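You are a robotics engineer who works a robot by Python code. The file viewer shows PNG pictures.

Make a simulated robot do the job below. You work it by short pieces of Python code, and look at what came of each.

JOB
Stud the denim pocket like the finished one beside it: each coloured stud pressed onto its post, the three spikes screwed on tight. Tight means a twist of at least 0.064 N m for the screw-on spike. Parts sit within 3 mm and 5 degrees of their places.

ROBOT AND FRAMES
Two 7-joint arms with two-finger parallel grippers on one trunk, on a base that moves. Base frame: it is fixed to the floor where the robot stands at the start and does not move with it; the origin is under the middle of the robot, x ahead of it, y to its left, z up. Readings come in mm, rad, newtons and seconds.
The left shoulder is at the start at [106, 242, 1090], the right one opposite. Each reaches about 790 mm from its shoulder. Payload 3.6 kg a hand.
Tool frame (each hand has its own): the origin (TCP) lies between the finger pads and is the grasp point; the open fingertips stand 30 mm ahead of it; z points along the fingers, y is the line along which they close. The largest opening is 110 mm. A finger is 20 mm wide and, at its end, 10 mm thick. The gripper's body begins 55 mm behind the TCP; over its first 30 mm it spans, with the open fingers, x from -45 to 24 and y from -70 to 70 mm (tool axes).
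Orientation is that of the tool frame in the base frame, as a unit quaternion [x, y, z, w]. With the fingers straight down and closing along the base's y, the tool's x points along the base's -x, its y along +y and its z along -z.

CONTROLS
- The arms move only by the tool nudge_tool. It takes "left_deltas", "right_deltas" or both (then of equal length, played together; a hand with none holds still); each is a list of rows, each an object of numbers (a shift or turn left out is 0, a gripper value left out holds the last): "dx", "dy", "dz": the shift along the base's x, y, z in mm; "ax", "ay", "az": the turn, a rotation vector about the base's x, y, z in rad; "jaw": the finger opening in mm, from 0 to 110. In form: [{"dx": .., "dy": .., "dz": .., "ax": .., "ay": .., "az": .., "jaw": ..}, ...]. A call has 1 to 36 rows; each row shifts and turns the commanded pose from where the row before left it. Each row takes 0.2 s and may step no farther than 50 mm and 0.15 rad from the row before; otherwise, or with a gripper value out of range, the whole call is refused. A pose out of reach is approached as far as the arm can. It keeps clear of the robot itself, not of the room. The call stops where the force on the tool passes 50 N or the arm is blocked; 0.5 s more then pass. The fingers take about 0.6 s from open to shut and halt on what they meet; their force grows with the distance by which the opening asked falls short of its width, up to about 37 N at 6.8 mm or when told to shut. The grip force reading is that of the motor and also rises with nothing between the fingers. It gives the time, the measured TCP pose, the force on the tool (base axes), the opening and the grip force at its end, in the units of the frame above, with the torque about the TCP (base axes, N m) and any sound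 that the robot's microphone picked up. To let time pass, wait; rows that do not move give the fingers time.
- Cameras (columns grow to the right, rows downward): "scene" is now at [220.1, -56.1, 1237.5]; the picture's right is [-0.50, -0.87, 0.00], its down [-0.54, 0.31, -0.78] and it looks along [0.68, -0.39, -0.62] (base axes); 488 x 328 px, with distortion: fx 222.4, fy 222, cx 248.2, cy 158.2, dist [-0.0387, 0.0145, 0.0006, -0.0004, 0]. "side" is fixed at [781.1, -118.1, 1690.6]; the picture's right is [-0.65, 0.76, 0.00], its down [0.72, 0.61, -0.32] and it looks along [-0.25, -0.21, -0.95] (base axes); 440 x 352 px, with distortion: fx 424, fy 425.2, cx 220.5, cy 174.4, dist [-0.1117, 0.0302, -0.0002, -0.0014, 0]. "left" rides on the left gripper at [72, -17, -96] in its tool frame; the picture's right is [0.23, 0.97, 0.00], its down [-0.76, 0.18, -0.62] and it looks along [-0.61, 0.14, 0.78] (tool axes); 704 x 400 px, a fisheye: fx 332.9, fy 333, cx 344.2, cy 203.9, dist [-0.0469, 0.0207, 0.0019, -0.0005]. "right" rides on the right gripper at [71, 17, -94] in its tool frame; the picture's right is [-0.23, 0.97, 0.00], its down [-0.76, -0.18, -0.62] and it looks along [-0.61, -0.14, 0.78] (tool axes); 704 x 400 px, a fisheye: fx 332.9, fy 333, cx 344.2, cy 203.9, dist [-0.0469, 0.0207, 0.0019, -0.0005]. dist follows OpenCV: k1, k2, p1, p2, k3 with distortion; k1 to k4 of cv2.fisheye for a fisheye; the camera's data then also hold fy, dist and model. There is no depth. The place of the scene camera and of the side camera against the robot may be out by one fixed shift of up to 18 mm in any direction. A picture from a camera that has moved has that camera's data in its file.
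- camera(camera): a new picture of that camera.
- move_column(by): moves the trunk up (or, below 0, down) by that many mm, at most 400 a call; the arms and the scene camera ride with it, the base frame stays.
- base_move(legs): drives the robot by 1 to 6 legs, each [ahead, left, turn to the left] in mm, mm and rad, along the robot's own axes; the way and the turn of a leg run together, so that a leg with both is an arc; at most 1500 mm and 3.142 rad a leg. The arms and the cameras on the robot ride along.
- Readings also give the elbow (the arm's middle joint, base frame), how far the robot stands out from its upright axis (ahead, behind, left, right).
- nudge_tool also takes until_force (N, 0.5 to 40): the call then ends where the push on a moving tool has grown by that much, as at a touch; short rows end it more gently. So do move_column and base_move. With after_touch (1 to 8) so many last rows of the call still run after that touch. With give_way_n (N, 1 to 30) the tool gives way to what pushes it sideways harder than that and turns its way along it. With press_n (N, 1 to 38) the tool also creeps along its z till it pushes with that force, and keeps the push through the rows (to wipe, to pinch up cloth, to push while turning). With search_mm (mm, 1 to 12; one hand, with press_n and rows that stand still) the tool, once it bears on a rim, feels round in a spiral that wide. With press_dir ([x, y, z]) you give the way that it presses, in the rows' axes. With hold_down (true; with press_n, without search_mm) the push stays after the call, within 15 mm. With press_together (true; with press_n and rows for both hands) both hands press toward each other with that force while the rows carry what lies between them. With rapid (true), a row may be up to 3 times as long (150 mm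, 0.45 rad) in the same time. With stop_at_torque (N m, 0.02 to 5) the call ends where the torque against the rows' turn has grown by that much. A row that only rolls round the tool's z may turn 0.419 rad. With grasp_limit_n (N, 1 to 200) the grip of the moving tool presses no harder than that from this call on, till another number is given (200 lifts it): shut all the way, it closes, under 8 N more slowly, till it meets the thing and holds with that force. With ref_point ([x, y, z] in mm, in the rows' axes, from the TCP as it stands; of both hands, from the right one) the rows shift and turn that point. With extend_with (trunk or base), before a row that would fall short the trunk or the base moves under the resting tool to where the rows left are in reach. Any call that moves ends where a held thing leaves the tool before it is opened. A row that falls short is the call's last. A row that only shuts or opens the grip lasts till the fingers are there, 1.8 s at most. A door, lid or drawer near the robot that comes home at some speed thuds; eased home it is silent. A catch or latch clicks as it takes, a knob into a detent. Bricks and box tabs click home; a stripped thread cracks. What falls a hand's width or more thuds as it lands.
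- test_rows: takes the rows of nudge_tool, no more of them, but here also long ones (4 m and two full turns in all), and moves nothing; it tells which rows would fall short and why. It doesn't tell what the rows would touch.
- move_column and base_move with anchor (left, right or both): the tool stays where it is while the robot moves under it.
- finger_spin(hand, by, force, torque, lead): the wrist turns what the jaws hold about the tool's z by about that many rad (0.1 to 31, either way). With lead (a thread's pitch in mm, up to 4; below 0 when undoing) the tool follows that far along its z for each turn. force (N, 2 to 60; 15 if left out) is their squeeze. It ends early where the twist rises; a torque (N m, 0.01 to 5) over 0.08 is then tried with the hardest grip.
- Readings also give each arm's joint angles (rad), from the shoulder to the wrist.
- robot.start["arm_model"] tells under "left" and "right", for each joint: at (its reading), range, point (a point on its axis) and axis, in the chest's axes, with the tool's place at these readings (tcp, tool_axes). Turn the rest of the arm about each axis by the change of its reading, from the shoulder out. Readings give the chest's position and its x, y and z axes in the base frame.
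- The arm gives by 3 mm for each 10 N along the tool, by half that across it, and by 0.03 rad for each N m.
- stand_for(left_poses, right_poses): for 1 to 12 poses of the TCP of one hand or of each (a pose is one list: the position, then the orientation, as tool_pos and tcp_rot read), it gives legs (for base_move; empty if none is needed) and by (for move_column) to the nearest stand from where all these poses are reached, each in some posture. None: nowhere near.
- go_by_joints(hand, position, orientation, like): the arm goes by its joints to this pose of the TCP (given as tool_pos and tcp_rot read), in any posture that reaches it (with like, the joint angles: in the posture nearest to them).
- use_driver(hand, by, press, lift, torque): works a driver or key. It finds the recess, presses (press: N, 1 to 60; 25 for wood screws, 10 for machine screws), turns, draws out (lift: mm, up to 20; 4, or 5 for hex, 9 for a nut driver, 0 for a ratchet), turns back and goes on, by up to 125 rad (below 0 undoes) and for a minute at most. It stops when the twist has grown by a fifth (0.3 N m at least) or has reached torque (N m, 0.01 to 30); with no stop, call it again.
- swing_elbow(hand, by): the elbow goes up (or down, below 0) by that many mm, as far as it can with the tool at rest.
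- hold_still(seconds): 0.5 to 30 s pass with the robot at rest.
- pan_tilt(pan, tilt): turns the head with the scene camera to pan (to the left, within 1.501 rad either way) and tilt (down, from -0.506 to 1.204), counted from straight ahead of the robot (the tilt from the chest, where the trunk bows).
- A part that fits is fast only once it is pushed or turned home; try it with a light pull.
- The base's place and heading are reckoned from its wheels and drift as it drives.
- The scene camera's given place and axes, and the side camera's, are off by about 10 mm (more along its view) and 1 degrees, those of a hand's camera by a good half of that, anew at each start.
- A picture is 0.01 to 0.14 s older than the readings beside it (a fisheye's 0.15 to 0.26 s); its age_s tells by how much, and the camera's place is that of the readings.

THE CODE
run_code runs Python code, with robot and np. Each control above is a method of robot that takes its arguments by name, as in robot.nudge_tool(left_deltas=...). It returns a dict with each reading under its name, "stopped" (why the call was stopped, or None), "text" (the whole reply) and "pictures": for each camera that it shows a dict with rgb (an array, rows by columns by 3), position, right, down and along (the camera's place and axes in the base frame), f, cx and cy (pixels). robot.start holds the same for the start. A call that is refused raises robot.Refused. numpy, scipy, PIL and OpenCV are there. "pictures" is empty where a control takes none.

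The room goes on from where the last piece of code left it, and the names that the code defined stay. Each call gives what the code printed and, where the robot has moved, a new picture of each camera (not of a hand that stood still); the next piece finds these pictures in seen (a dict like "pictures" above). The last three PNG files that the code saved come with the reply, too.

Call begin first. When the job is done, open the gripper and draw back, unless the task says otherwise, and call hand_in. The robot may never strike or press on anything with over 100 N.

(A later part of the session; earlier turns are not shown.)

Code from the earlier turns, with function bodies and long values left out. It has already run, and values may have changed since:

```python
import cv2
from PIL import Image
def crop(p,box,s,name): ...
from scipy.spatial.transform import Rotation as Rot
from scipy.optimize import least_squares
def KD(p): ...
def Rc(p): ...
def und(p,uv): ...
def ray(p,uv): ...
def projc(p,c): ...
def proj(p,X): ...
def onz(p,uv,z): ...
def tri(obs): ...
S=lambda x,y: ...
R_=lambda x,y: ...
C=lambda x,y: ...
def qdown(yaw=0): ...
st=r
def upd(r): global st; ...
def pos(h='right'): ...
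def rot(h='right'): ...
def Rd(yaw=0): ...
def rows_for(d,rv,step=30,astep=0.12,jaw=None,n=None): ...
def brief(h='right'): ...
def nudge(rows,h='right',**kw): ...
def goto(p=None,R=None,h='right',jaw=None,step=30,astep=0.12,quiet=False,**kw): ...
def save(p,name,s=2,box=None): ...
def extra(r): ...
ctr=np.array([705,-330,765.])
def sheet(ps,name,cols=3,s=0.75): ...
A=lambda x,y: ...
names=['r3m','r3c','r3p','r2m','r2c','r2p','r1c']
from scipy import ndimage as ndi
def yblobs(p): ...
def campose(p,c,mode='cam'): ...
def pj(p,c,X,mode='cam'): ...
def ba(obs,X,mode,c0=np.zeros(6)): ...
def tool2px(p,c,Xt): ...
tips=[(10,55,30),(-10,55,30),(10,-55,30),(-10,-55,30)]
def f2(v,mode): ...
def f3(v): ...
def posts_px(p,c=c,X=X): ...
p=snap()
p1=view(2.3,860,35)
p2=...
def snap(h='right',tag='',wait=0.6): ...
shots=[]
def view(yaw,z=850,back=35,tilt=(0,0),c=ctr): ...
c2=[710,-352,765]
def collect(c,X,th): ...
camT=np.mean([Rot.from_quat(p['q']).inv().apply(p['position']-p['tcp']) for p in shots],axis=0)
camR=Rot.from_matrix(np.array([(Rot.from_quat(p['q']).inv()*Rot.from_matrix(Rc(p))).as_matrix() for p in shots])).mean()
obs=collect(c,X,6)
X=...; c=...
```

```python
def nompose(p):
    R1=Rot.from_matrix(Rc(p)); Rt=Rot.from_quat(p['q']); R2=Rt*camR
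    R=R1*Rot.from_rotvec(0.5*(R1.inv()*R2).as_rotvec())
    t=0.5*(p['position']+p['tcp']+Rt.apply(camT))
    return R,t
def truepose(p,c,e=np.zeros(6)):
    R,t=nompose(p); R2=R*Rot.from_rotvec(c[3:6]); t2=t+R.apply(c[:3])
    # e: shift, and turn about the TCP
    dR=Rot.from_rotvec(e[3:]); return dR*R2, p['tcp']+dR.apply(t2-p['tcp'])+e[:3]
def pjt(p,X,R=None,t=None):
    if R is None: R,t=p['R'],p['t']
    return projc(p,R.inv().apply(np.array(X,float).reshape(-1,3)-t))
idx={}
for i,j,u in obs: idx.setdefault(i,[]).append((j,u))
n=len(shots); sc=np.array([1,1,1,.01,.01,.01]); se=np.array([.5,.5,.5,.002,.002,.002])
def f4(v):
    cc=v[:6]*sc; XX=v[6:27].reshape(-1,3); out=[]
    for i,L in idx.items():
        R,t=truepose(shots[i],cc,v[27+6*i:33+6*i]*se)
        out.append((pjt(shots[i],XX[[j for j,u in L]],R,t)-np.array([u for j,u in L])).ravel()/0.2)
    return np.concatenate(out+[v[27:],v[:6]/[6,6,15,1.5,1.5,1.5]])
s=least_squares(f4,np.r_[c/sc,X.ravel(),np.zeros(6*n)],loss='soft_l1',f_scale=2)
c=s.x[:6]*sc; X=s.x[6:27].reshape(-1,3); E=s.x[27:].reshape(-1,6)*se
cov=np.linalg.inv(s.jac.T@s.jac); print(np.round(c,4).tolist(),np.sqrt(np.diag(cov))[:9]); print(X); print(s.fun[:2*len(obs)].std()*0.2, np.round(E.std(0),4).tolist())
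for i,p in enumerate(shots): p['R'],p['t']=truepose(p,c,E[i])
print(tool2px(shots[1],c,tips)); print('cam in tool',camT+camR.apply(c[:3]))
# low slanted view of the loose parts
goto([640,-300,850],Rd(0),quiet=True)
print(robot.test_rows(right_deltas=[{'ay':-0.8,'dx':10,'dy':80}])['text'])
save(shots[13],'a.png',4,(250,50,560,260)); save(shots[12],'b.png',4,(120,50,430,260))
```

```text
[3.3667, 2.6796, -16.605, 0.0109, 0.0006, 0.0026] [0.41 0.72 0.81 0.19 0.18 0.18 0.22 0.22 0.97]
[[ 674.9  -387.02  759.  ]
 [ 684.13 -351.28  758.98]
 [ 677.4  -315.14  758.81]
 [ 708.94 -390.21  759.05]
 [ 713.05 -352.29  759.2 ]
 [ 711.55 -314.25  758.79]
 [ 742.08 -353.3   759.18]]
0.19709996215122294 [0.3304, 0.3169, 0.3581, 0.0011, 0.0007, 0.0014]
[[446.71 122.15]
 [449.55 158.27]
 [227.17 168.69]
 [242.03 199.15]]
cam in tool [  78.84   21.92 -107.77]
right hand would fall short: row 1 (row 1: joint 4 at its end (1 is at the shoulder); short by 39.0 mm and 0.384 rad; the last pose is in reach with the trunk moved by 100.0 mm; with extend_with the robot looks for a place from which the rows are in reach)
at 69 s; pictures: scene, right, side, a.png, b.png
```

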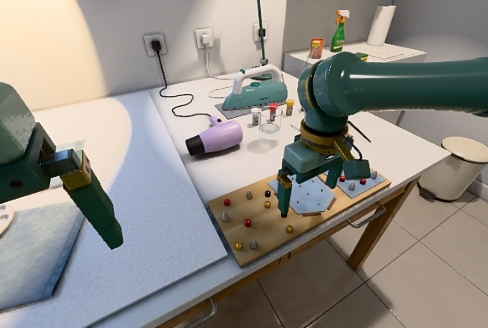

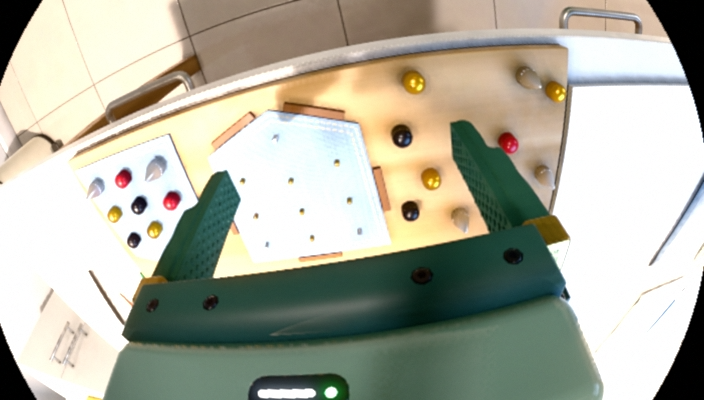

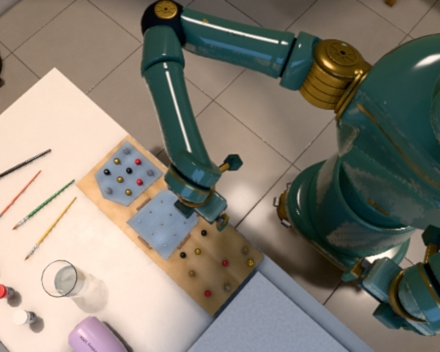

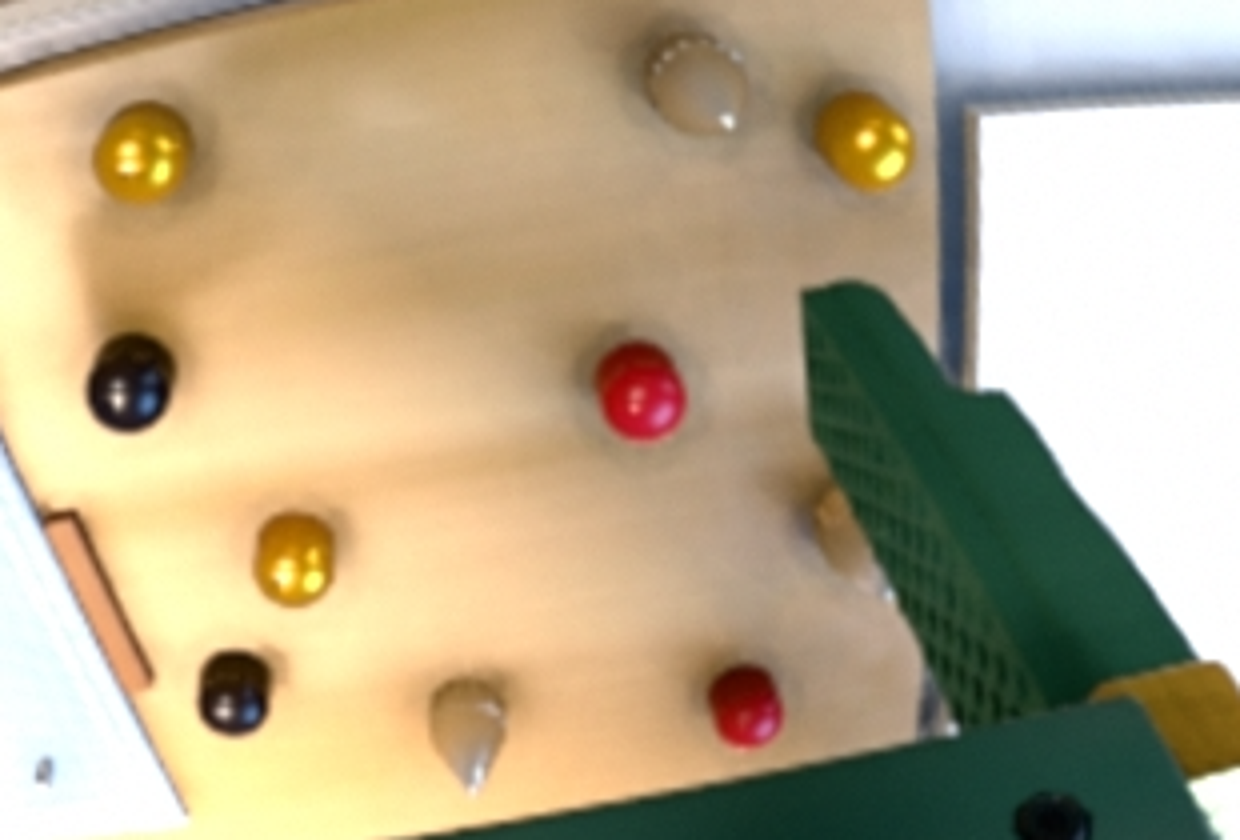

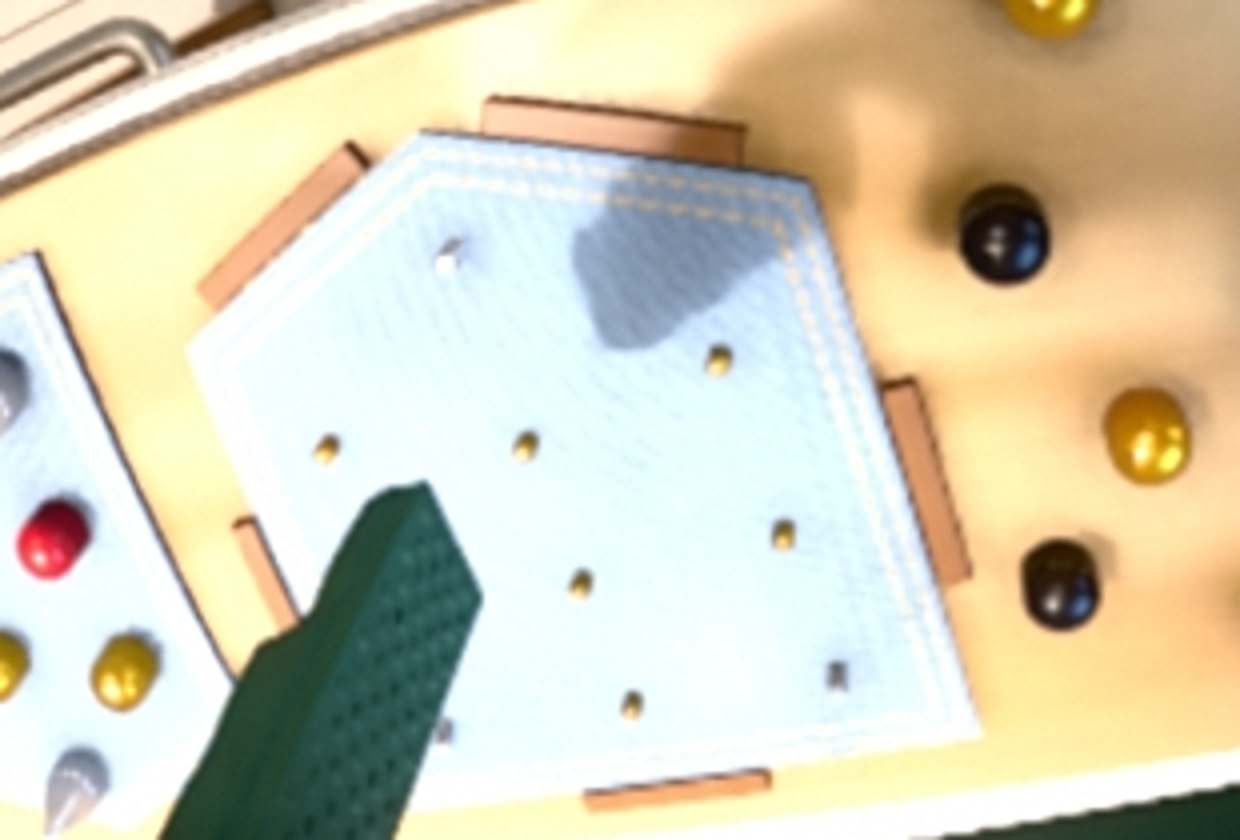

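```python
def rayt(p,uv): return p['R'].apply(und(p,uv))
def onzt(p,uv,z):
    d=rayt(p,uv); t=(z-p['t'][2])/d[:,2]; return p['t']+d*t[:,None]
def trit(obs):
    A_=np.zeros((3,3));b=np.zeros(3)
    for p,uv in obs:
        d=rayt(p,uv)[0];M=np.eye(3)-np.outer(d,d);A_+=M;b+=M@p['t']
    Xx=np.linalg.solve(A_,b)
    return Xx,np.array([pjt(p,Xx)[0]-uv for p,uv in obs])
B13=lambda x,y:(250+(x+.5)/4-.5,50+(y+.5)/4-.5)
L0={'g1':(143,152),'g2':(865,140),'g3':(294,558),'k1':(131,382),'k2':(234,692),'r1':(641,390),'r2':(745,706),'s1':(697,85),'s2':(468,722),'s3':(852,530)}
loose={k:onzt(shots[13],B13(*v),760)[0] for k,v in L0.items()}
for k,v in loose.items(): print(k,v)
def stud_prof(r,h,hc):
    t=np.linspace(0,np.pi/2,10)
    return np.array([(r,0)]+[(r*np.cos(a),hc+(h-hc)*np.sin(a)) for a in t])
def solid(prof,base,axisR=None,n=48):
    a=np.linspace(0,2*np.pi,n,endpoint=False)
    Pn=np.concatenate([np.c_[r*np.cos(a),r*np.sin(a),np.full(n,z)] for r,z in prof])
    if axisR is not None: Pn=axisR.apply(Pn)
    return Pn+base
from scipy.spatial import ConvexHull
def outline(p,Pn,R=None,t=None):
    u=pjt(p,Pn,R,t); return u[ConvexHull(u).vertices]
def green(p):
    im=p['rgb'].astype(int); return ndi.binary_opening((im[...,1]>im[...,0]+10)&(im[...,1]>=im[...,2]-12)&(im[...,0]<150),iterations=1)
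def edge_pts(p,ol,nd=32,rng=4,useg=True):
    # look along outward directions for the strongest colour step
    im=p['rgb'].astype(np.float32)
    if 'gm' not in p: p['gm']=ndi.binary_dilation(green(p),iterations=3)
    d=np.r_[0,np.cumsum(np.linalg.norm(np.diff(np.r_[ol,ol[:1]],axis=0),axis=1))]
    O=np.r_[ol,ol[:1]]
    def at(s): s=s%d[-1]; return np.c_[np.interp(s,d,O[:,0]),np.interp(s,d,O[:,1])]
    ss=np.linspace(0,d[-1],nd,endpoint=False); Q=at(ss); T=at(ss+1)-at(ss-1); N=np.c_[T[:,1],-T[:,0]]; N/=np.linalg.norm(N,axis=1)[:,None]
    N*=np.sign(((Q-Q.mean(0))*N).sum(1))[:,None]
    k=np.arange(-rng,rng+.01,.25); out=[]
    for q,nn in zip(Q,N):
        U=q+k[:,None]*nn
        if U.min()<1 or U[:,0].max()>im.shape[1]-2 or U[:,1].max()>im.shape[0]-2: continue
        if useg and p['gm'][int(round(q[1])),int(round(q[0]))]: continue
        v=np.stack([ndi.map_coordinates(im[...,ch],[U[:,1],U[:,0]],order=1) for ch in range(3)],1)
        g=np.linalg.norm(ndi.gaussian_filter1d(v,2.5,axis=0,order=1,mode='nearest'),axis=1)*4
        j=g.argmax()
        if 0<j<len(k)-1 and g[j]>10:
            o=0.5*(g[j-1]-g[j+1])/(g[j-1]-2*g[j]+g[j+1]); out.append((*(q+(k[j]+o*.25)*nn),*nn))
    return np.array(out).reshape(-1,4)
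def sres(p,Pn,Ep,R=None,t=None):
    u=pjt(p,Pn,R,t); return (u@Ep[:,2:].T).max(0)-(Ep[:,:2]*Ep[:,2:]).sum(1)
keys=[k for k in loose if k[0]!='s']
v=np.r_[6.5,12,6,754,np.concatenate([loose[k][:2] for k in keys])]
for it,rng in enumerate((5,3,2.5)):
    D=[]
    for a,k in enumerate(keys):
        Pn=solid(stud_prof(*v[:3]),np.r_[v[4+2*a:6+2*a],v[3]])
        for p in shots:
            Ep=edge_pts(p,outline(p,Pn),rng=rng) if (p['R'].inv().apply(Pn[0]-p['t'])[2]>20) else []
            if len(Ep)>=29: D.append((a,p,Ep))
    f=lambda v:np.concatenate([sres(p,solid(stud_prof(*v[:3]),np.r_[v[4+2*a:6+2*a],v[3]]),Ep) for a,p,Ep in D])
    s=least_squares(f,v,loss='soft_l1',f_scale=.3,diff_step=1e-5,max_nfev=15); v=s.x; print(len(D),v[:4],np.median(abs(s.fun)))
for a,k in enumerate(keys): loose[k]=np.r_[v[4+2*a:6+2*a],v[3]]; print(k,loose[k])
SP=v[:3].copy()
def overlay(p,sol,name,box,s=4,pts=None):
    im=Image.fromarray(p['rgb']).crop(box); im=np.array(im.resize((im.width*s,im.height*s),Image.BICUBIC))
    for Pn in sol:
        u=(outline(p,Pn)-box[:2]+.5)*s-.5; cv2.polylines(im,[np.round(u*16).astype(np.int32)],True,(0,255,255),1,cv2.LINE_AA,4)
    if pts is not None:
        for u in (pjt(p,pts)-box[:2]+.5)*s-.5: cv2.drawMarker(im,(int(round(u[0])),int(round(u[1]))),(255,0,255),cv2.MARKER_CROSS,9,1)
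    if name: Image.fromarray(im).save(name)
    return im
overlay(shots[13],[solid(stud_prof(*SP),loose[k]) for k in keys],'a.png',(250,50,560,260));
```

```text
g1 [ 630.61 -253.54  760.  ]
g2 [ 650.52 -149.34  760.  ]
g3 [ 705.31 -251.13  760.  ]
k1 [ 666.44 -267.11  760.  ]
k2 [ 731.73 -269.95  760.  ]
r1 [ 686.45 -189.43  760.  ]
r2 [ 758.27 -177.19  760.  ]
s1 [ 638.18 -174.03  760.  ]
s2 [ 749.09 -229.63  760.  ]
s3 [ 721.57 -155.28  760.  ]
84 [  6.65  12.66   6.68 753.9 ] 0.30285302083115084
84 [  6.7   12.85   7.07 753.88] 0.2714115914785751
84 [  6.71  12.96   7.05 753.88] 0.2629841366207373
g1 [ 631.1  -254.64  753.88]
g2 [ 651.07 -149.84  753.88]
g3 [ 706.52 -251.8   753.88]
k1 [ 667.34 -268.03  753.88]
k2 [ 733.12 -270.67  753.88]
r1 [ 687.4  -189.89  753.88]
r2 [ 759.63 -177.19  753.88]
at 69 s; pictures: a.png
```

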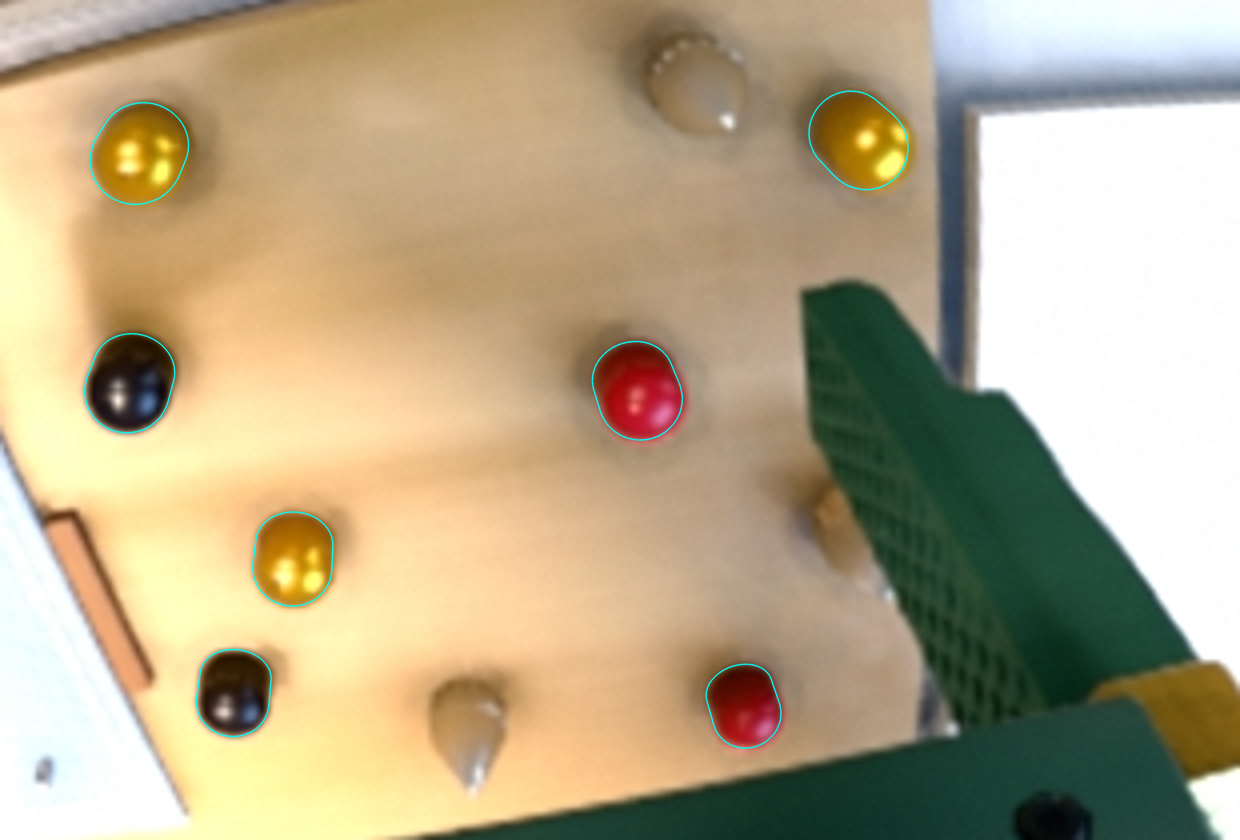

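```python
def fit_studs(bases,ps,prof=None,freez=True,rngs=(5,3,2.5),minpts=27):
    prof=stud_prof(*SP) if prof is None else prof
    out=[]
    for b in bases:
        b=np.array(b,float)
        for rng in rngs:
            D=[]; Pn=solid(prof,b)
            for p in ps:
                if p['R'].inv().apply(b-p['t'])[2]<20: continue
                Ep=edge_pts(p,outline(p,Pn),rng=rng)
                if len(Ep)>=minpts: D.append((p,Ep))
            if not D: break
            mk=(lambda w:b+w) if freez else (lambda w:b+np.r_[w,0])
            s=least_squares(lambda w:np.concatenate([sres(p,solid(prof,mk(w)),Ep) for p,Ep in D]),np.zeros(3 if freez else 2),loss='soft_l1',f_scale=.3); b=mk(s.x)
        out.append(b)
    return np.array(out)
fin0=onzt(shots[17],[(302,87),(257,148),(315,131),(379,124),(276,190),(325,171),(384,172)],764); fin0[:,2]=757
fin=fit_studs(fin0,shots); print(fin)
B12=lambda x,y:(120+(x+.5)/4-.5,50+(y+.5)/4-.5)
SPo=onzt(shots[12],[B12(449,255),B12(443,733),B12(837,676)],759.5); print(SPo)
ims=[]
for j in range(3):
    row=[]
    for p in shots[:12]:
        u=np.round(pjt(p,SPo[j])[0]).astype(int); row.append(overlay(p,[],None,(u[0]-10,u[1]-10,u[0]+10,u[1]+10),6,SPo[j:j+1]))
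    ims.append(np.hstack(row))
Image.fromarray(np.vstack(ims)).save('a.png')
goto([680,-228,830],Rd(0),jaw=0); p=snap(); save(p,'b.png',4,(240,80,460,260))
goto([680,-228,792],Rd(0))
nudge([{'dz':-1}]*16,until_force=2.5); brief()
upd(robot.hold_still(seconds=0.6)); brief()
goto([680,-228,810],Rd(0))
```

```text
[[ 641.59 -492.8   756.9 ]
 [ 672.25 -531.5   757.25]
 [ 670.52 -493.6   757.27]
 [ 674.69 -455.73  757.12]
 [ 706.25 -530.65  757.35]
 [ 699.33 -494.36  757.4 ]
 [ 708.54 -458.8   757.27]]
[[ 648.3  -350.7   759.5 ]
 [ 740.61 -394.18  759.5 ]
 [ 743.46 -313.45  759.5 ]]
t70.5 right pos [ 678.4 -229.1  831.8] rv [0.002, 0.002, -0.004] F [0.2, 0.4, 0.7] T [-0.03, 0.05, -0.01] gap 0.0 gf 29.0 stop None
t72.0 right pos [ 680.2 -228.   790.5] rv [0.002, 0.0, 0.006] F [0.0, 0.0, 0.5] T [0.04, -0.01, -0.01] gap 0.0 gf 28.5 stop None
  >> stopped in row 9 (right hand): the force on the tool changed by as much as was asked; the commanded pose now lies on the row's line, as far along as the tool got
t74.3 right pos [ 680.9 -227.9  783.9] rv [0.002, 0.0, 0.006] F [-0.1, -0.2, 1.3] T [-0.03, 0.03, -0.04] gap 0.0 gf 29.1 stop stopped in row 9 (right hand): the force on the tool changed by as much as was asked; the commanded pose now lies on the row's line, as far along as the tool got
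t74.9 right pos [ 680.9 -227.9  783.9] rv [0.002, 0.0, 0.006] F [0.0, 0.0, 1.3] T [-0.02, 0.0, 0.02] gap 0.0 gf 28.7 stop None
t75.6 right pos [ 678.7 -227.   809.5] rv [0.002, 0.002, -0.004] F [0.6, 0.3, 0.6] T [-0.04, -0.02, 0.02] gap 0.0 gf 29.0 stop None
at 76 s; pictures: scene, right, side, a.png, b.png
```

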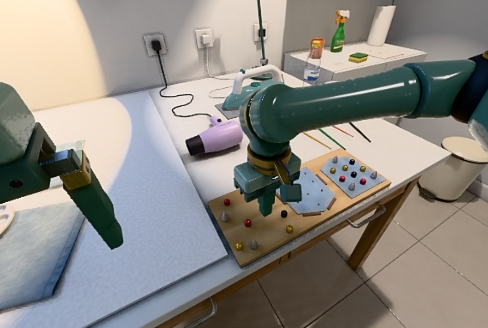

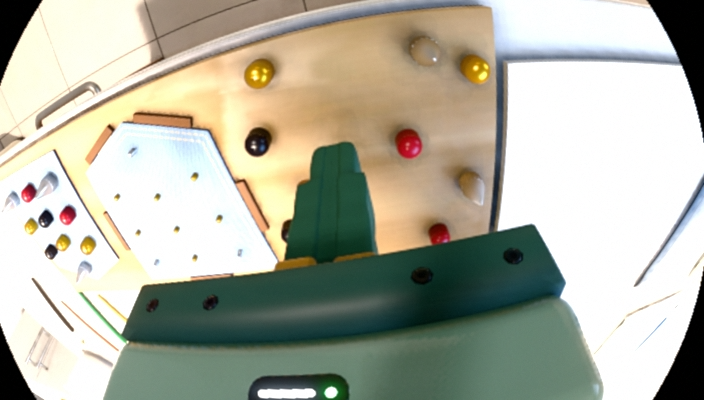

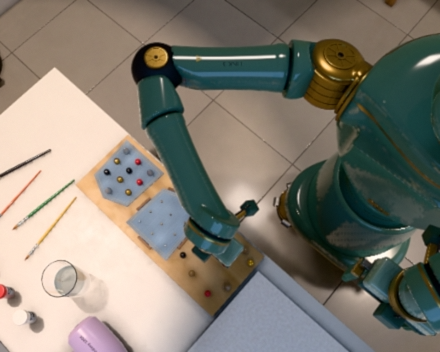

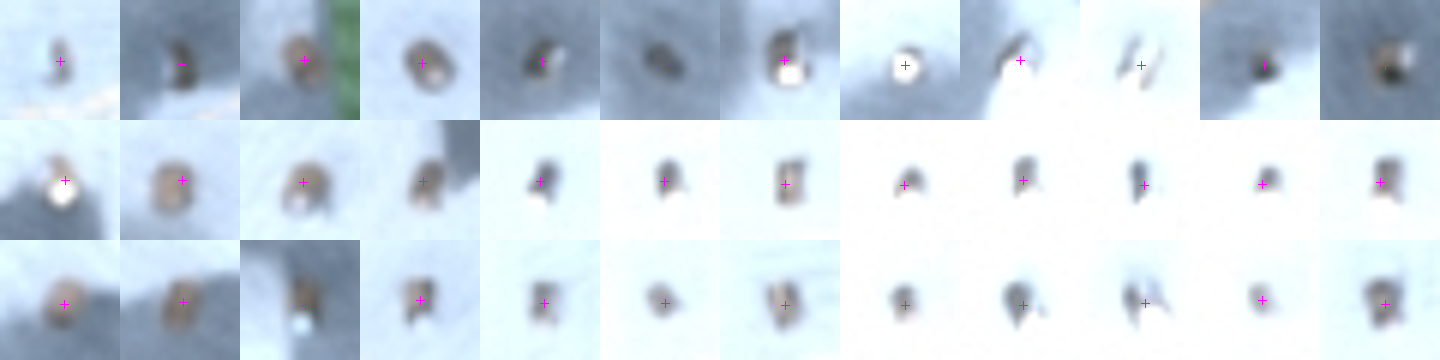

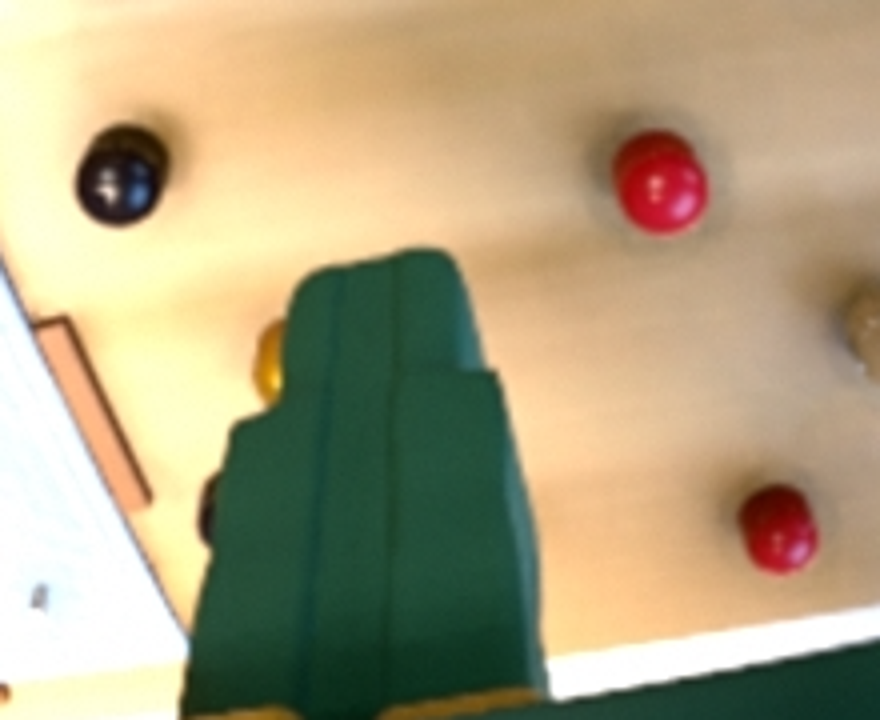

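```python
ZB=753.9; ZP=757.1
camRt=camR*Rot.from_rotvec(c[3:6]); camTt=camT+camR.apply(c[:3])
post={k:X[i].copy() for i,k in enumerate(names)}
plan=[('g1','r3m'),('g3','r2p'),('k1','r2c'),('r1','r2m'),('k2','r3p'),('r2','r1c'),('g2','r3c')]
print('cleat',onzt(shots[12],[B12(882,383),B12(913,379),B12(970,577),B12(945,583)],758))
def look(wait=0.6):
    p=snap(wait=wait); p['R'],p['t']=truepose(p,c); return p
def toolpose(p):
    Rt=p['R']*camRt.inv(); return Rt,p['t']-Rt.apply(camTt)
def rel(d,rv=(0,0,0),step=30,jaw=None,n=None,**kw):
    return nudge(rows_for(np.array(d,float),np.array(rv,float),step=step,jaw=jaw,n=n),**kw)
def tipc(p):
    Rt,t=toolpose(p); return t+Rt.apply([0,0,30])
BOX=(255,85,425,225)
def above(k,yaw=0,jaw=26):
    b=loose[k]
    if pos()[2]<820: rel([0,0,826-pos()[2]])
    goto([b[0],b[1],826],Rd(yaw),jaw=jaw,quiet=True,step=40,astep=0.14)
    goto([b[0],b[1],803],Rd(yaw),quiet=True)
    p=look(); bb=fit_studs([b],[p],freez=False,minpts=14)[0]; print('stud',bb,'tip',tipc(p)); return p,bb
p,bb=above('g1')
overlay(p,[solid(stud_prof(*SP),bb)],'a.png',BOX,5);
d=np.r_[bb[:2],ZB+1.6]-tipc(p); rel([d[0],d[1],0]); rel([0,0,d[2]],step=5,until_force=4)
p=look(); bb=fit_studs([bb],[p],freez=False,minpts=14)[0]; print('stud',bb,'tip',tipc(p)); brief()
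overlay(p,[solid(stud_prof(*SP),bb)],'b.png',BOX,5);
```

```text
cleat [[ 688.   -291.56  758.  ]
 [ 688.41 -286.66  758.  ]
 [ 728.19 -285.66  758.  ]
 [ 728.47 -290.15  758.  ]]
stud [ 631.11 -254.62  753.88] tip [ 631.02 -253.87  773.21]
stud [ 630.95 -254.21  753.88] tip [ 630.69 -254.43  756.43]
t80.9 right pos [ 631.2 -254.9  786.7] rv [0.0, 0.002, 0.004] F [0.9, -0.7, 0.3] T [0.0, -0.02, 0.03] gap 25.8 gf 0.0 stop None
at 81 s; pictures: scene, right, side, a.png, b.png
```

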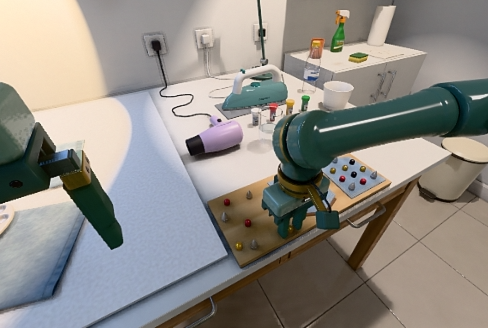

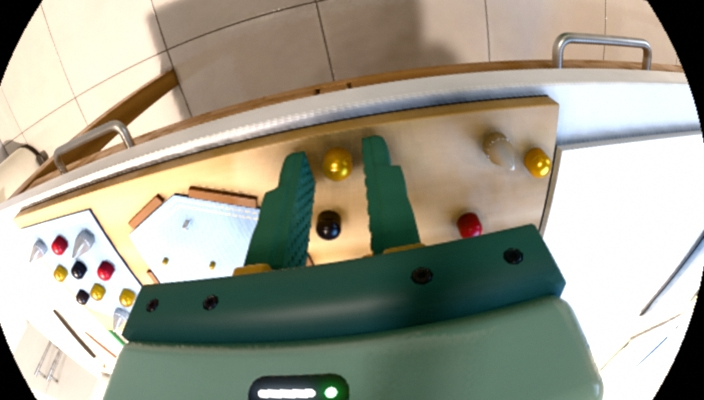

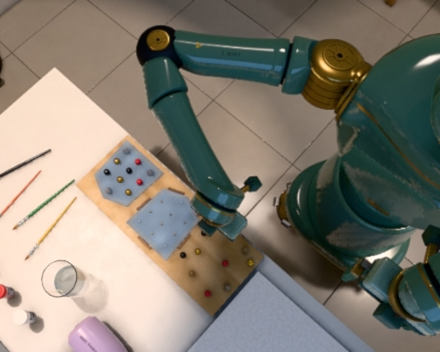

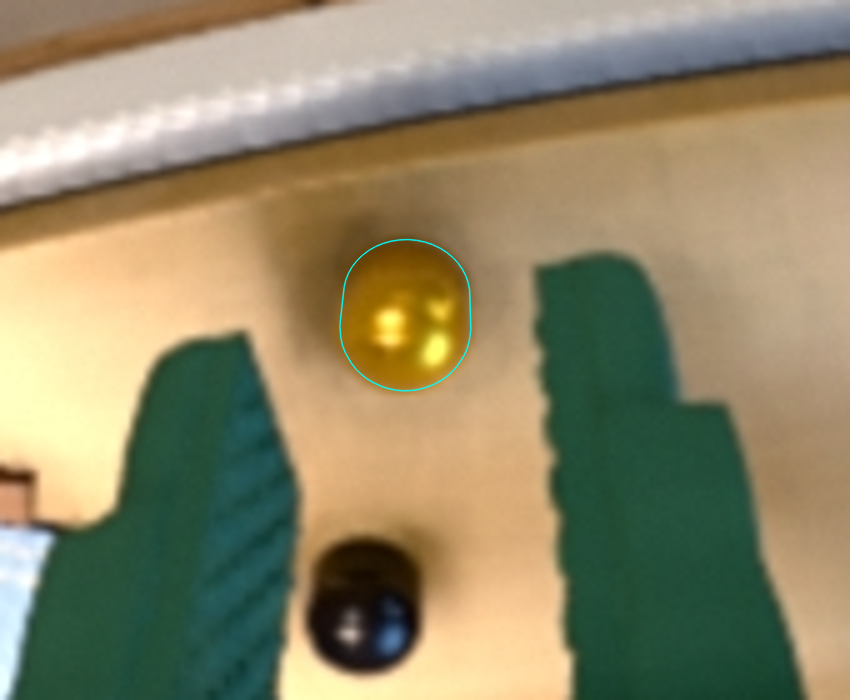

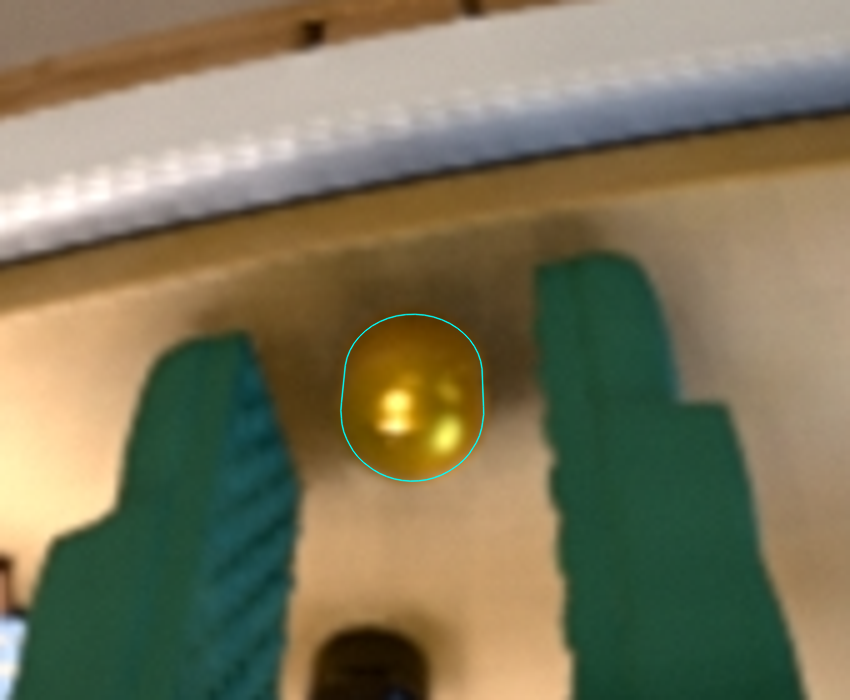

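```python
def jaw(w,**kw): return nudge([{'jaw':w}],**kw)
rel([0,0,-0.9]); jaw(0); p=look(); brief()
bb=fit_studs([bb],[p],freez=False,minpts=10,rngs=(3,2))[0]; Rt,t=toolpose(p); inh=Rt.inv().apply(bb-t); print('in hand',inh)
i1=overlay(p,[solid(stud_prof(*SP),bb)],None,BOX,4)
rel([0,0,10],step=5); rel([0,0,826-pos()[2]])
tg=post['r3m']; goto([tg[0],tg[1],826],Rd(0),quiet=True); goto([tg[0],tg[1],803],Rd(0))
def held(p,inh,prof=None):
    Rt,t=toolpose(p); return solid(stud_prof(*SP) if prof is None else prof,t+Rt.apply(inh),Rt*Rd(0).inv())
p=look(); i2=overlay(p,[held(p,inh)],None,BOX,4,X)
Image.fromarray(np.hstack([i1,i2])).save('a.png')
overlay(p,[held(p,inh)],'b.png',(200,60,520,270),4,X);
```

```text
t82.7 right pos [ 631.7 -255.   784.3] rv [0.0, 0.002, 0.004] F [-0.7, -0.1, 0.1] T [-0.06, -0.01, 0.0] gap 12.9 gf 37.0 stop None
in hand [ 0.81  0.1  29.8 ]
t86.4 right pos [ 676.4 -387.1  804.3] rv [-0.002, 0.0, -0.006] F [0.9, -0.8, -0.8] T [0.0, 0.05, 0.02] gap 12.9 gf 37.3 stop None
at 87 s; pictures: scene, right, side, a.png, b.png
```

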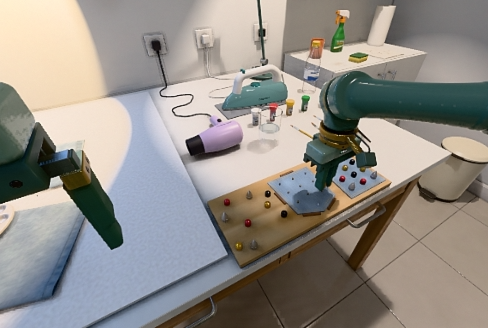

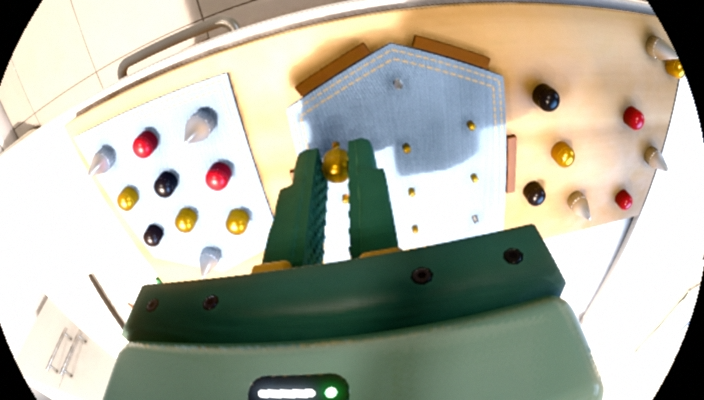

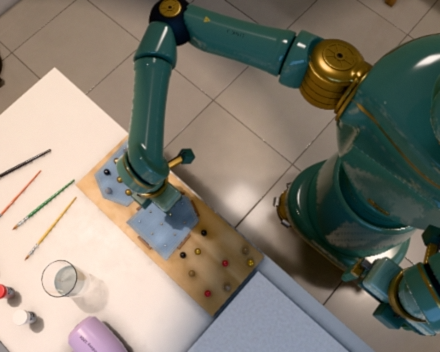

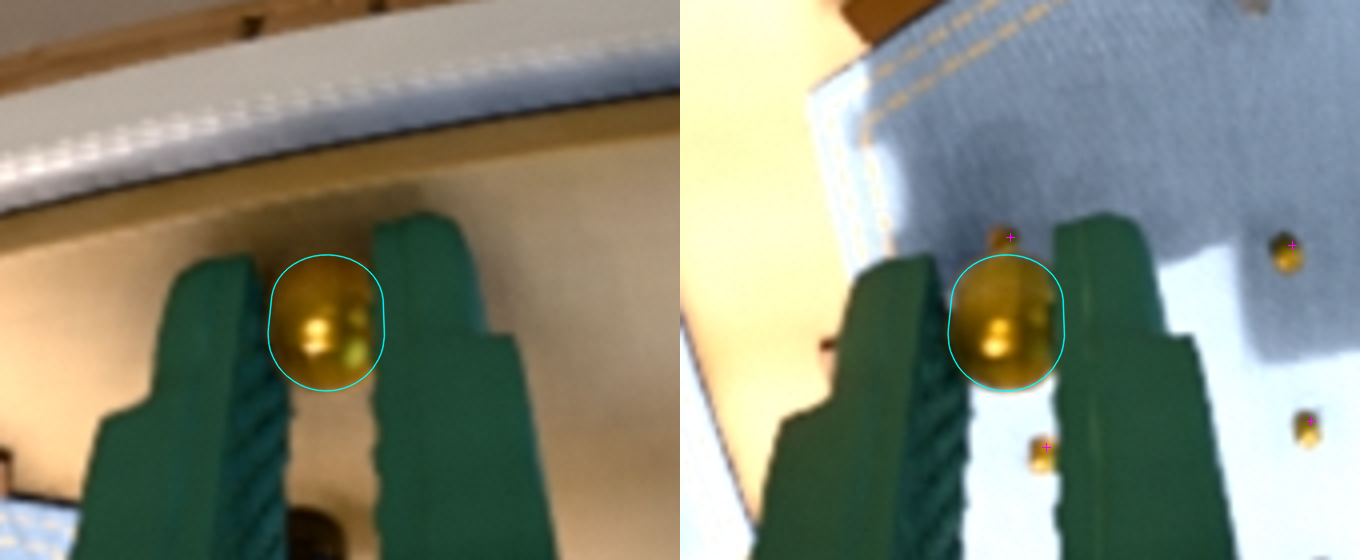

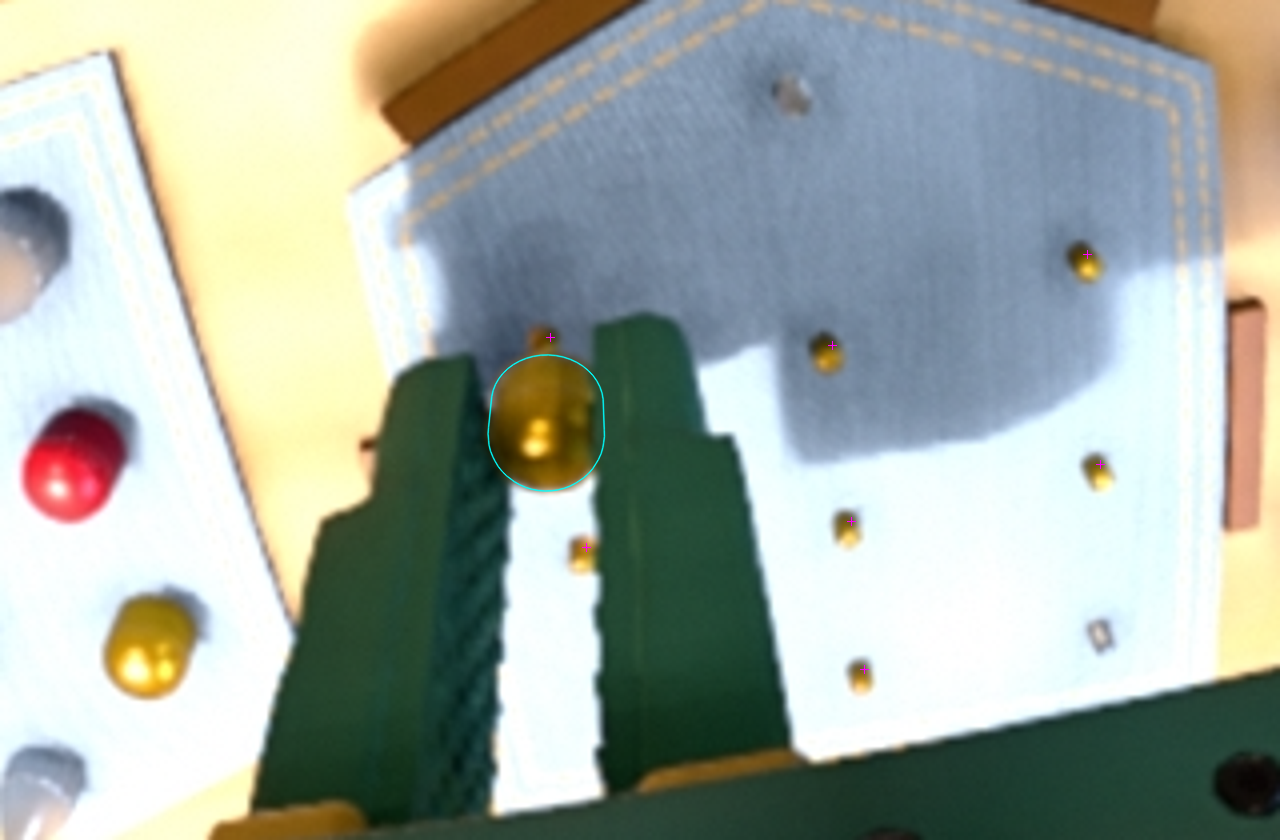

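```python
seated={}
def pnp(p,skip=(),verbose=True,usefin=True):
    R0,t0=truepose(p,c); e=np.zeros(6)
    if 'gm' not in p: p['gm']=ndi.binary_dilation(green(p),iterations=3)
    gm2=ndi.binary_dilation(p['gm'],iterations=3)
    B=yblobs(p); prof=stud_prof(*SP)
    for it,rng in enumerate((5,3,2.5)):
        R,t=truepose(p,c,e*se); PO=[]; D=[]
        for k,x in post.items():
            if k in seated or k in skip or not len(B): continue
            u=pjt(p,x,R,t)[0]; d=np.linalg.norm(B[:,:2]-u,axis=1); j=d.argmin()
            if d[j]<rng+1 and not gm2[int(u[1]),int(u[0])]: PO.append((x,B[j,:2]))
        for b,w in [(b,1.0) for k,b in seated.items() if k in post and k not in skip]+([(b,0.4) for b in fin] if usefin else []):
            Pn=solid(prof,b); Ep=edge_pts(p,outline(p,Pn,R,t),rng=rng,nd=24)
            if len(Ep)>=20: D.append((Pn,Ep,w))
        def f(e):
            R,t=truepose(p,c,e*se)
            return np.concatenate([e]+[(pjt(p,x,R,t)[0]-u)/.25 for x,u in PO]+[w*sres(p,Pn,Ep,R,t)/.7 for Pn,Ep,w in D])
        s=least_squares(f,e,loss='soft_l1',f_scale=1.5); e=s.x
    p['R'],p['t']=truepose(p,c,e*se)
    if verbose: print('  pnp',len(PO),len(D),np.round(e*se,4).tolist(),'post res',np.round(s.fun[6:6+2*len(PO)]*.25,1).tolist())
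    return p
def partpos(p,inh):
    Rt,t=toolpose(p); return t+Rt.apply(inh)
pnp(p,skip=['r3m']); b=partpos(p,inh); print(b,tg)
rel([tg[0]-b[0],tg[1]-b[1],765-b[2]],step=5)
for it in range(3):
    p=pnp(look(),skip=['r3m']); b=partpos(p,inh); d=tg[:2]-b[:2]; print('stud',b,'off',d,'rv',np.round((toolpose(p)[0]*Rd(0).inv()).as_rotvec(),3).tolist())
    if np.linalg.norm(d)<0.35: break
    rel([d[0],d[1],0])
nudge([{'dz':-0.7}]*14,until_force=3); brief()
p=pnp(look(),skip=['r3m']); b=partpos(p,inh); print('stud',b,'off',tg[:2]-b[:2]); brief()
overlay(p,[held(p,inh)],'b.png',(200,60,520,270),4,X);
```

```text
pnp 5 7 [-0.4425, 0.9478, -0.6894, -0.0009, 0.0013, 0.0001] post res [0.2, -0.2, 0.3, 0.1, -0.1, -0.0, -0.3, -0.1, -0.1, -0.1]
[ 675.39 -386.37  773.58] [ 674.9  -387.02  759.  ]
  pnp 5 7 [-0.1257, 0.4043, -0.4489, -0.0015, 0.0012, -0.0006] post res [0.2, -0.2, 0.2, 0.3, -0.0, -0.1, -0.3, -0.1, -0.1, -0.1]
stud [ 675.13 -388.19  763.55] off [-0.23  1.17] rv [-0.006, 0.001, -0.006]
  pnp 5 7 [0.3098, 0.888, -0.836, -0.0014, 0.0026, -0.0004] post res [0.3, -0.2, 0.2, 0.4, -0.1, 0.0, -0.3, -0.0, -0.2, -0.7]
stud [ 674.44 -387.44  763.36] off [0.47 0.42] rv [-0.006, 0.002, -0.006]
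  pnp 5 7 [-0.4252, -0.0271, -0.2612, -0.0023, 0.0011, -0.0] post res [0.2, -0.2, 0.1, 0.2, -0.0, -0.0, -0.3, -0.1, -0.1, -0.0]
stud [ 675.46 -386.68  763.59] off [-0.56 -0.34] rv [-0.006, 0.001, -0.006]
  >> stopped in row 14 (right hand): the force on the tool changed by as much as was asked; the commanded pose now lies on the row's line, as far along as the tool got
t94.1 right pos [ 674.7 -386.9  786.8] rv [-0.004, 0.0, -0.006] F [-0.4, -0.3, 0.1] T [-0.02, 0.01, 0.01] gap 12.9 gf 37.3 stop stopped in row 14 (right hand): the force on the tool changed by as much as was asked; the commanded pose now lies on the row's line, as far along as the tool got
  pnp 4 7 [0.7936, -0.0802, 0.6231, -0.0014, 0.0004, -0.0015] post res [0.1, 0.1, 0.0, 0.3, 0.1, 0.0, -0.2, -0.3]
stud [ 674.44 -387.14  757.12] off [0.47 0.12]
t94.7 right pos [ 674.2 -387.1  786.5] rv [-0.002, -0.002, -0.006] F [0.3, 0.2, 1.4] T [0.05, -0.01, -0.02] gap 12.9 gf 37.5 stop None
at 95 s; pictures: scene, right, side, b.png
```

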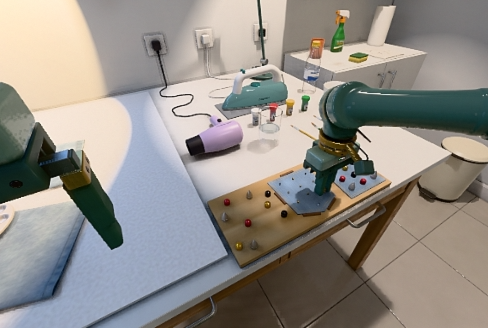

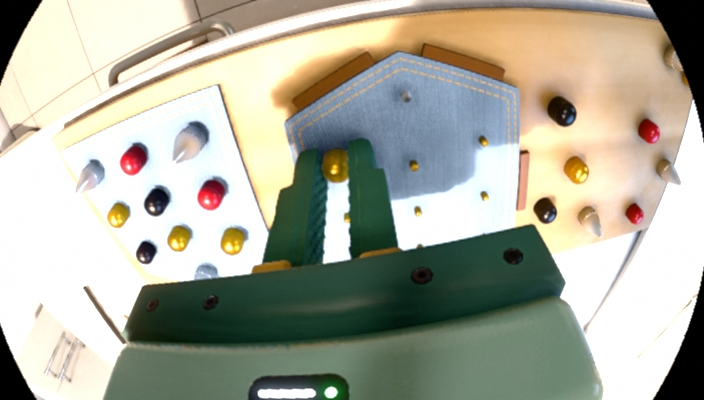

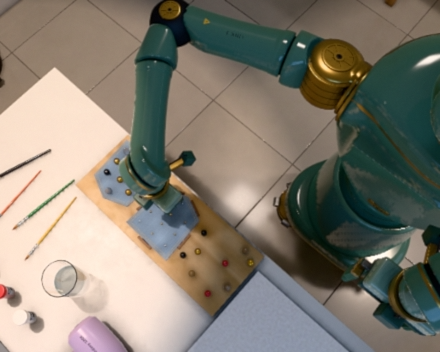

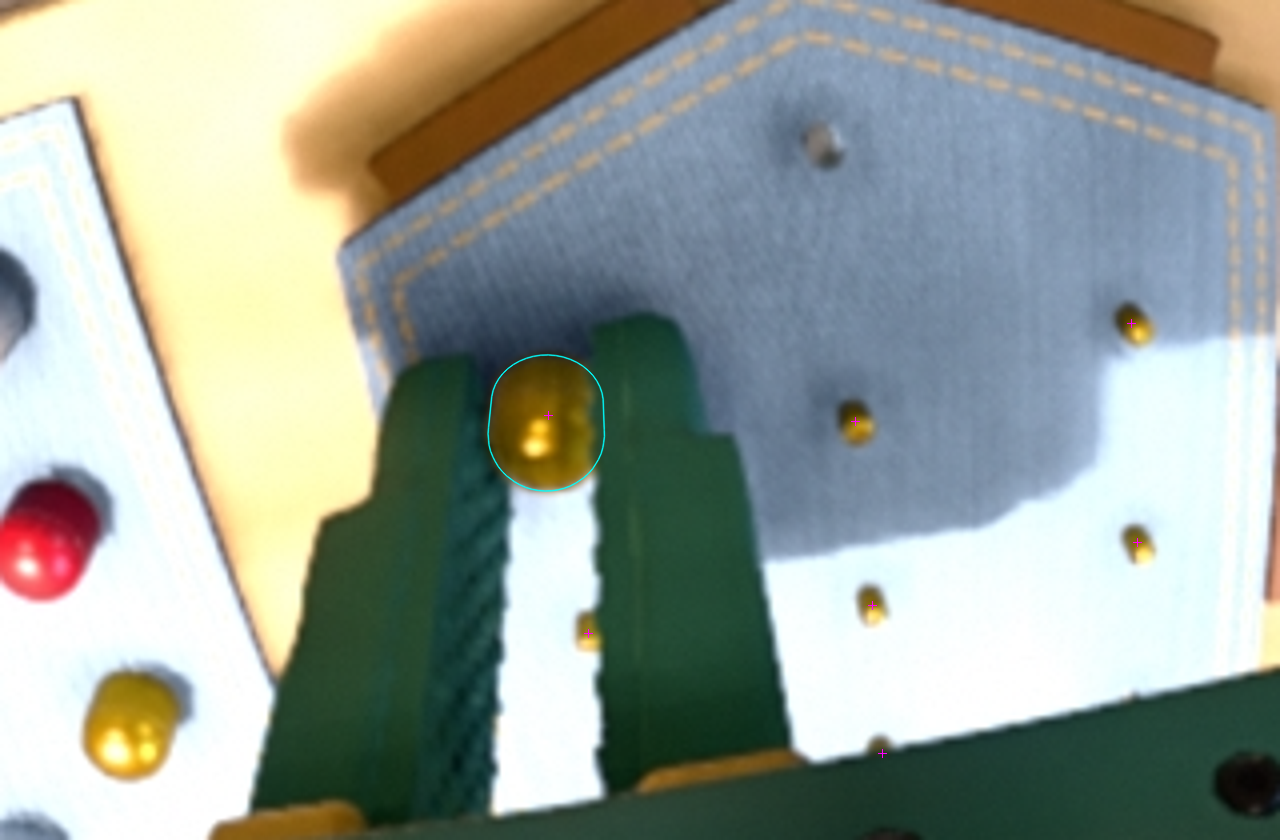

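```python
r=nudge([{}]*10,press_n=20); brief(); print(r['text'])
p=pnp(look(),skip=['r3m']); b=partpos(p,inh); print('stud',b,'off',tg[:2]-b[:2]); brief()
overlay(p,[held(p,inh)],'b.png',BOX,6,X);
```

```text
t96.8 right pos [ 675.9 -387.1  787. ] rv [-0.004, -0.006, -0.004] F [-2.1, -0.1, 20.3] T [0.08, 0.07, -0.01] gap 12.9 gf 37.5 stop None
time_s: 96.8
left_tool_pos: [597.4, 52.0, 1012.2]
left_tcp_rot: [0.0, 1.0, 0.0, 0.0]
left_wrist_force: [-0.6, -0.3, 0.9]
left_mean force: [0.05, -0.11, -0.16]
left_torque: [-0.04, 0.0, -0.02]
left_finger_gap: 109.8
left_finger_force: 0.0
left_joint angles: [2.712, 0.391, -1.77, 1.972, 2.829, -1.719, 1.977]
left_elbow: [539.3, 333.9, 1223.0]
right_tool_pos: [675.9, -387.1, 787.0]
right_tcp_rot: [0.002, 1.0, -0.002, 0.003]
right_wrist_force: [-2.1, -0.1, 20.3]
right_mean force: [-1.37, -0.95, 17.76]
right_torque: [0.08, 0.07, -0.01]
right_finger_gap: 12.9
right_finger_force: 37.5
right_joint angles: [1.974, 1.332, -1.759, 1.983, 2.063, -1.738, 1.192]
right_elbow: [432.1, -537.5, 1013.8]
right joints allow a turn about the tool's z of: [1.745, -4.189]
trunk travel left (down, up): [-132.0, 631.0]
robot x, y, heading: [186.8, 2.8, 0.001]
stands out: [542.0, 303.0, 396.0, 604.0]
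chest position: [307.6, 0.7, 1018.4]
chest axes: [[0.9421, -0.0004, -0.3352], [0.0001, 1.0, -0.0009], [0.3352, 0.0008, 0.9421]]
head pan, tilt: [-0.522, 0.668]
  pnp 4 7 [0.1975, -0.215, -0.5299, -0.0003, 0.0006, -0.0017] post res [0.1, 0.2, 0.0, 0.2, 0.1, 0.0, -0.2, -0.4]
stud [ 674.58 -387.08  756.66] off [0.32 0.06]
t97.4 right pos [ 675.9 -387.   787.1] rv [-0.004, -0.006, -0.004] F [1.5, -0.9, 18.0] T [0.09, 0.0, 0.02] gap 12.9 gf 37.1 stop None
at 97 s; pictures: scene, side, b.png
```

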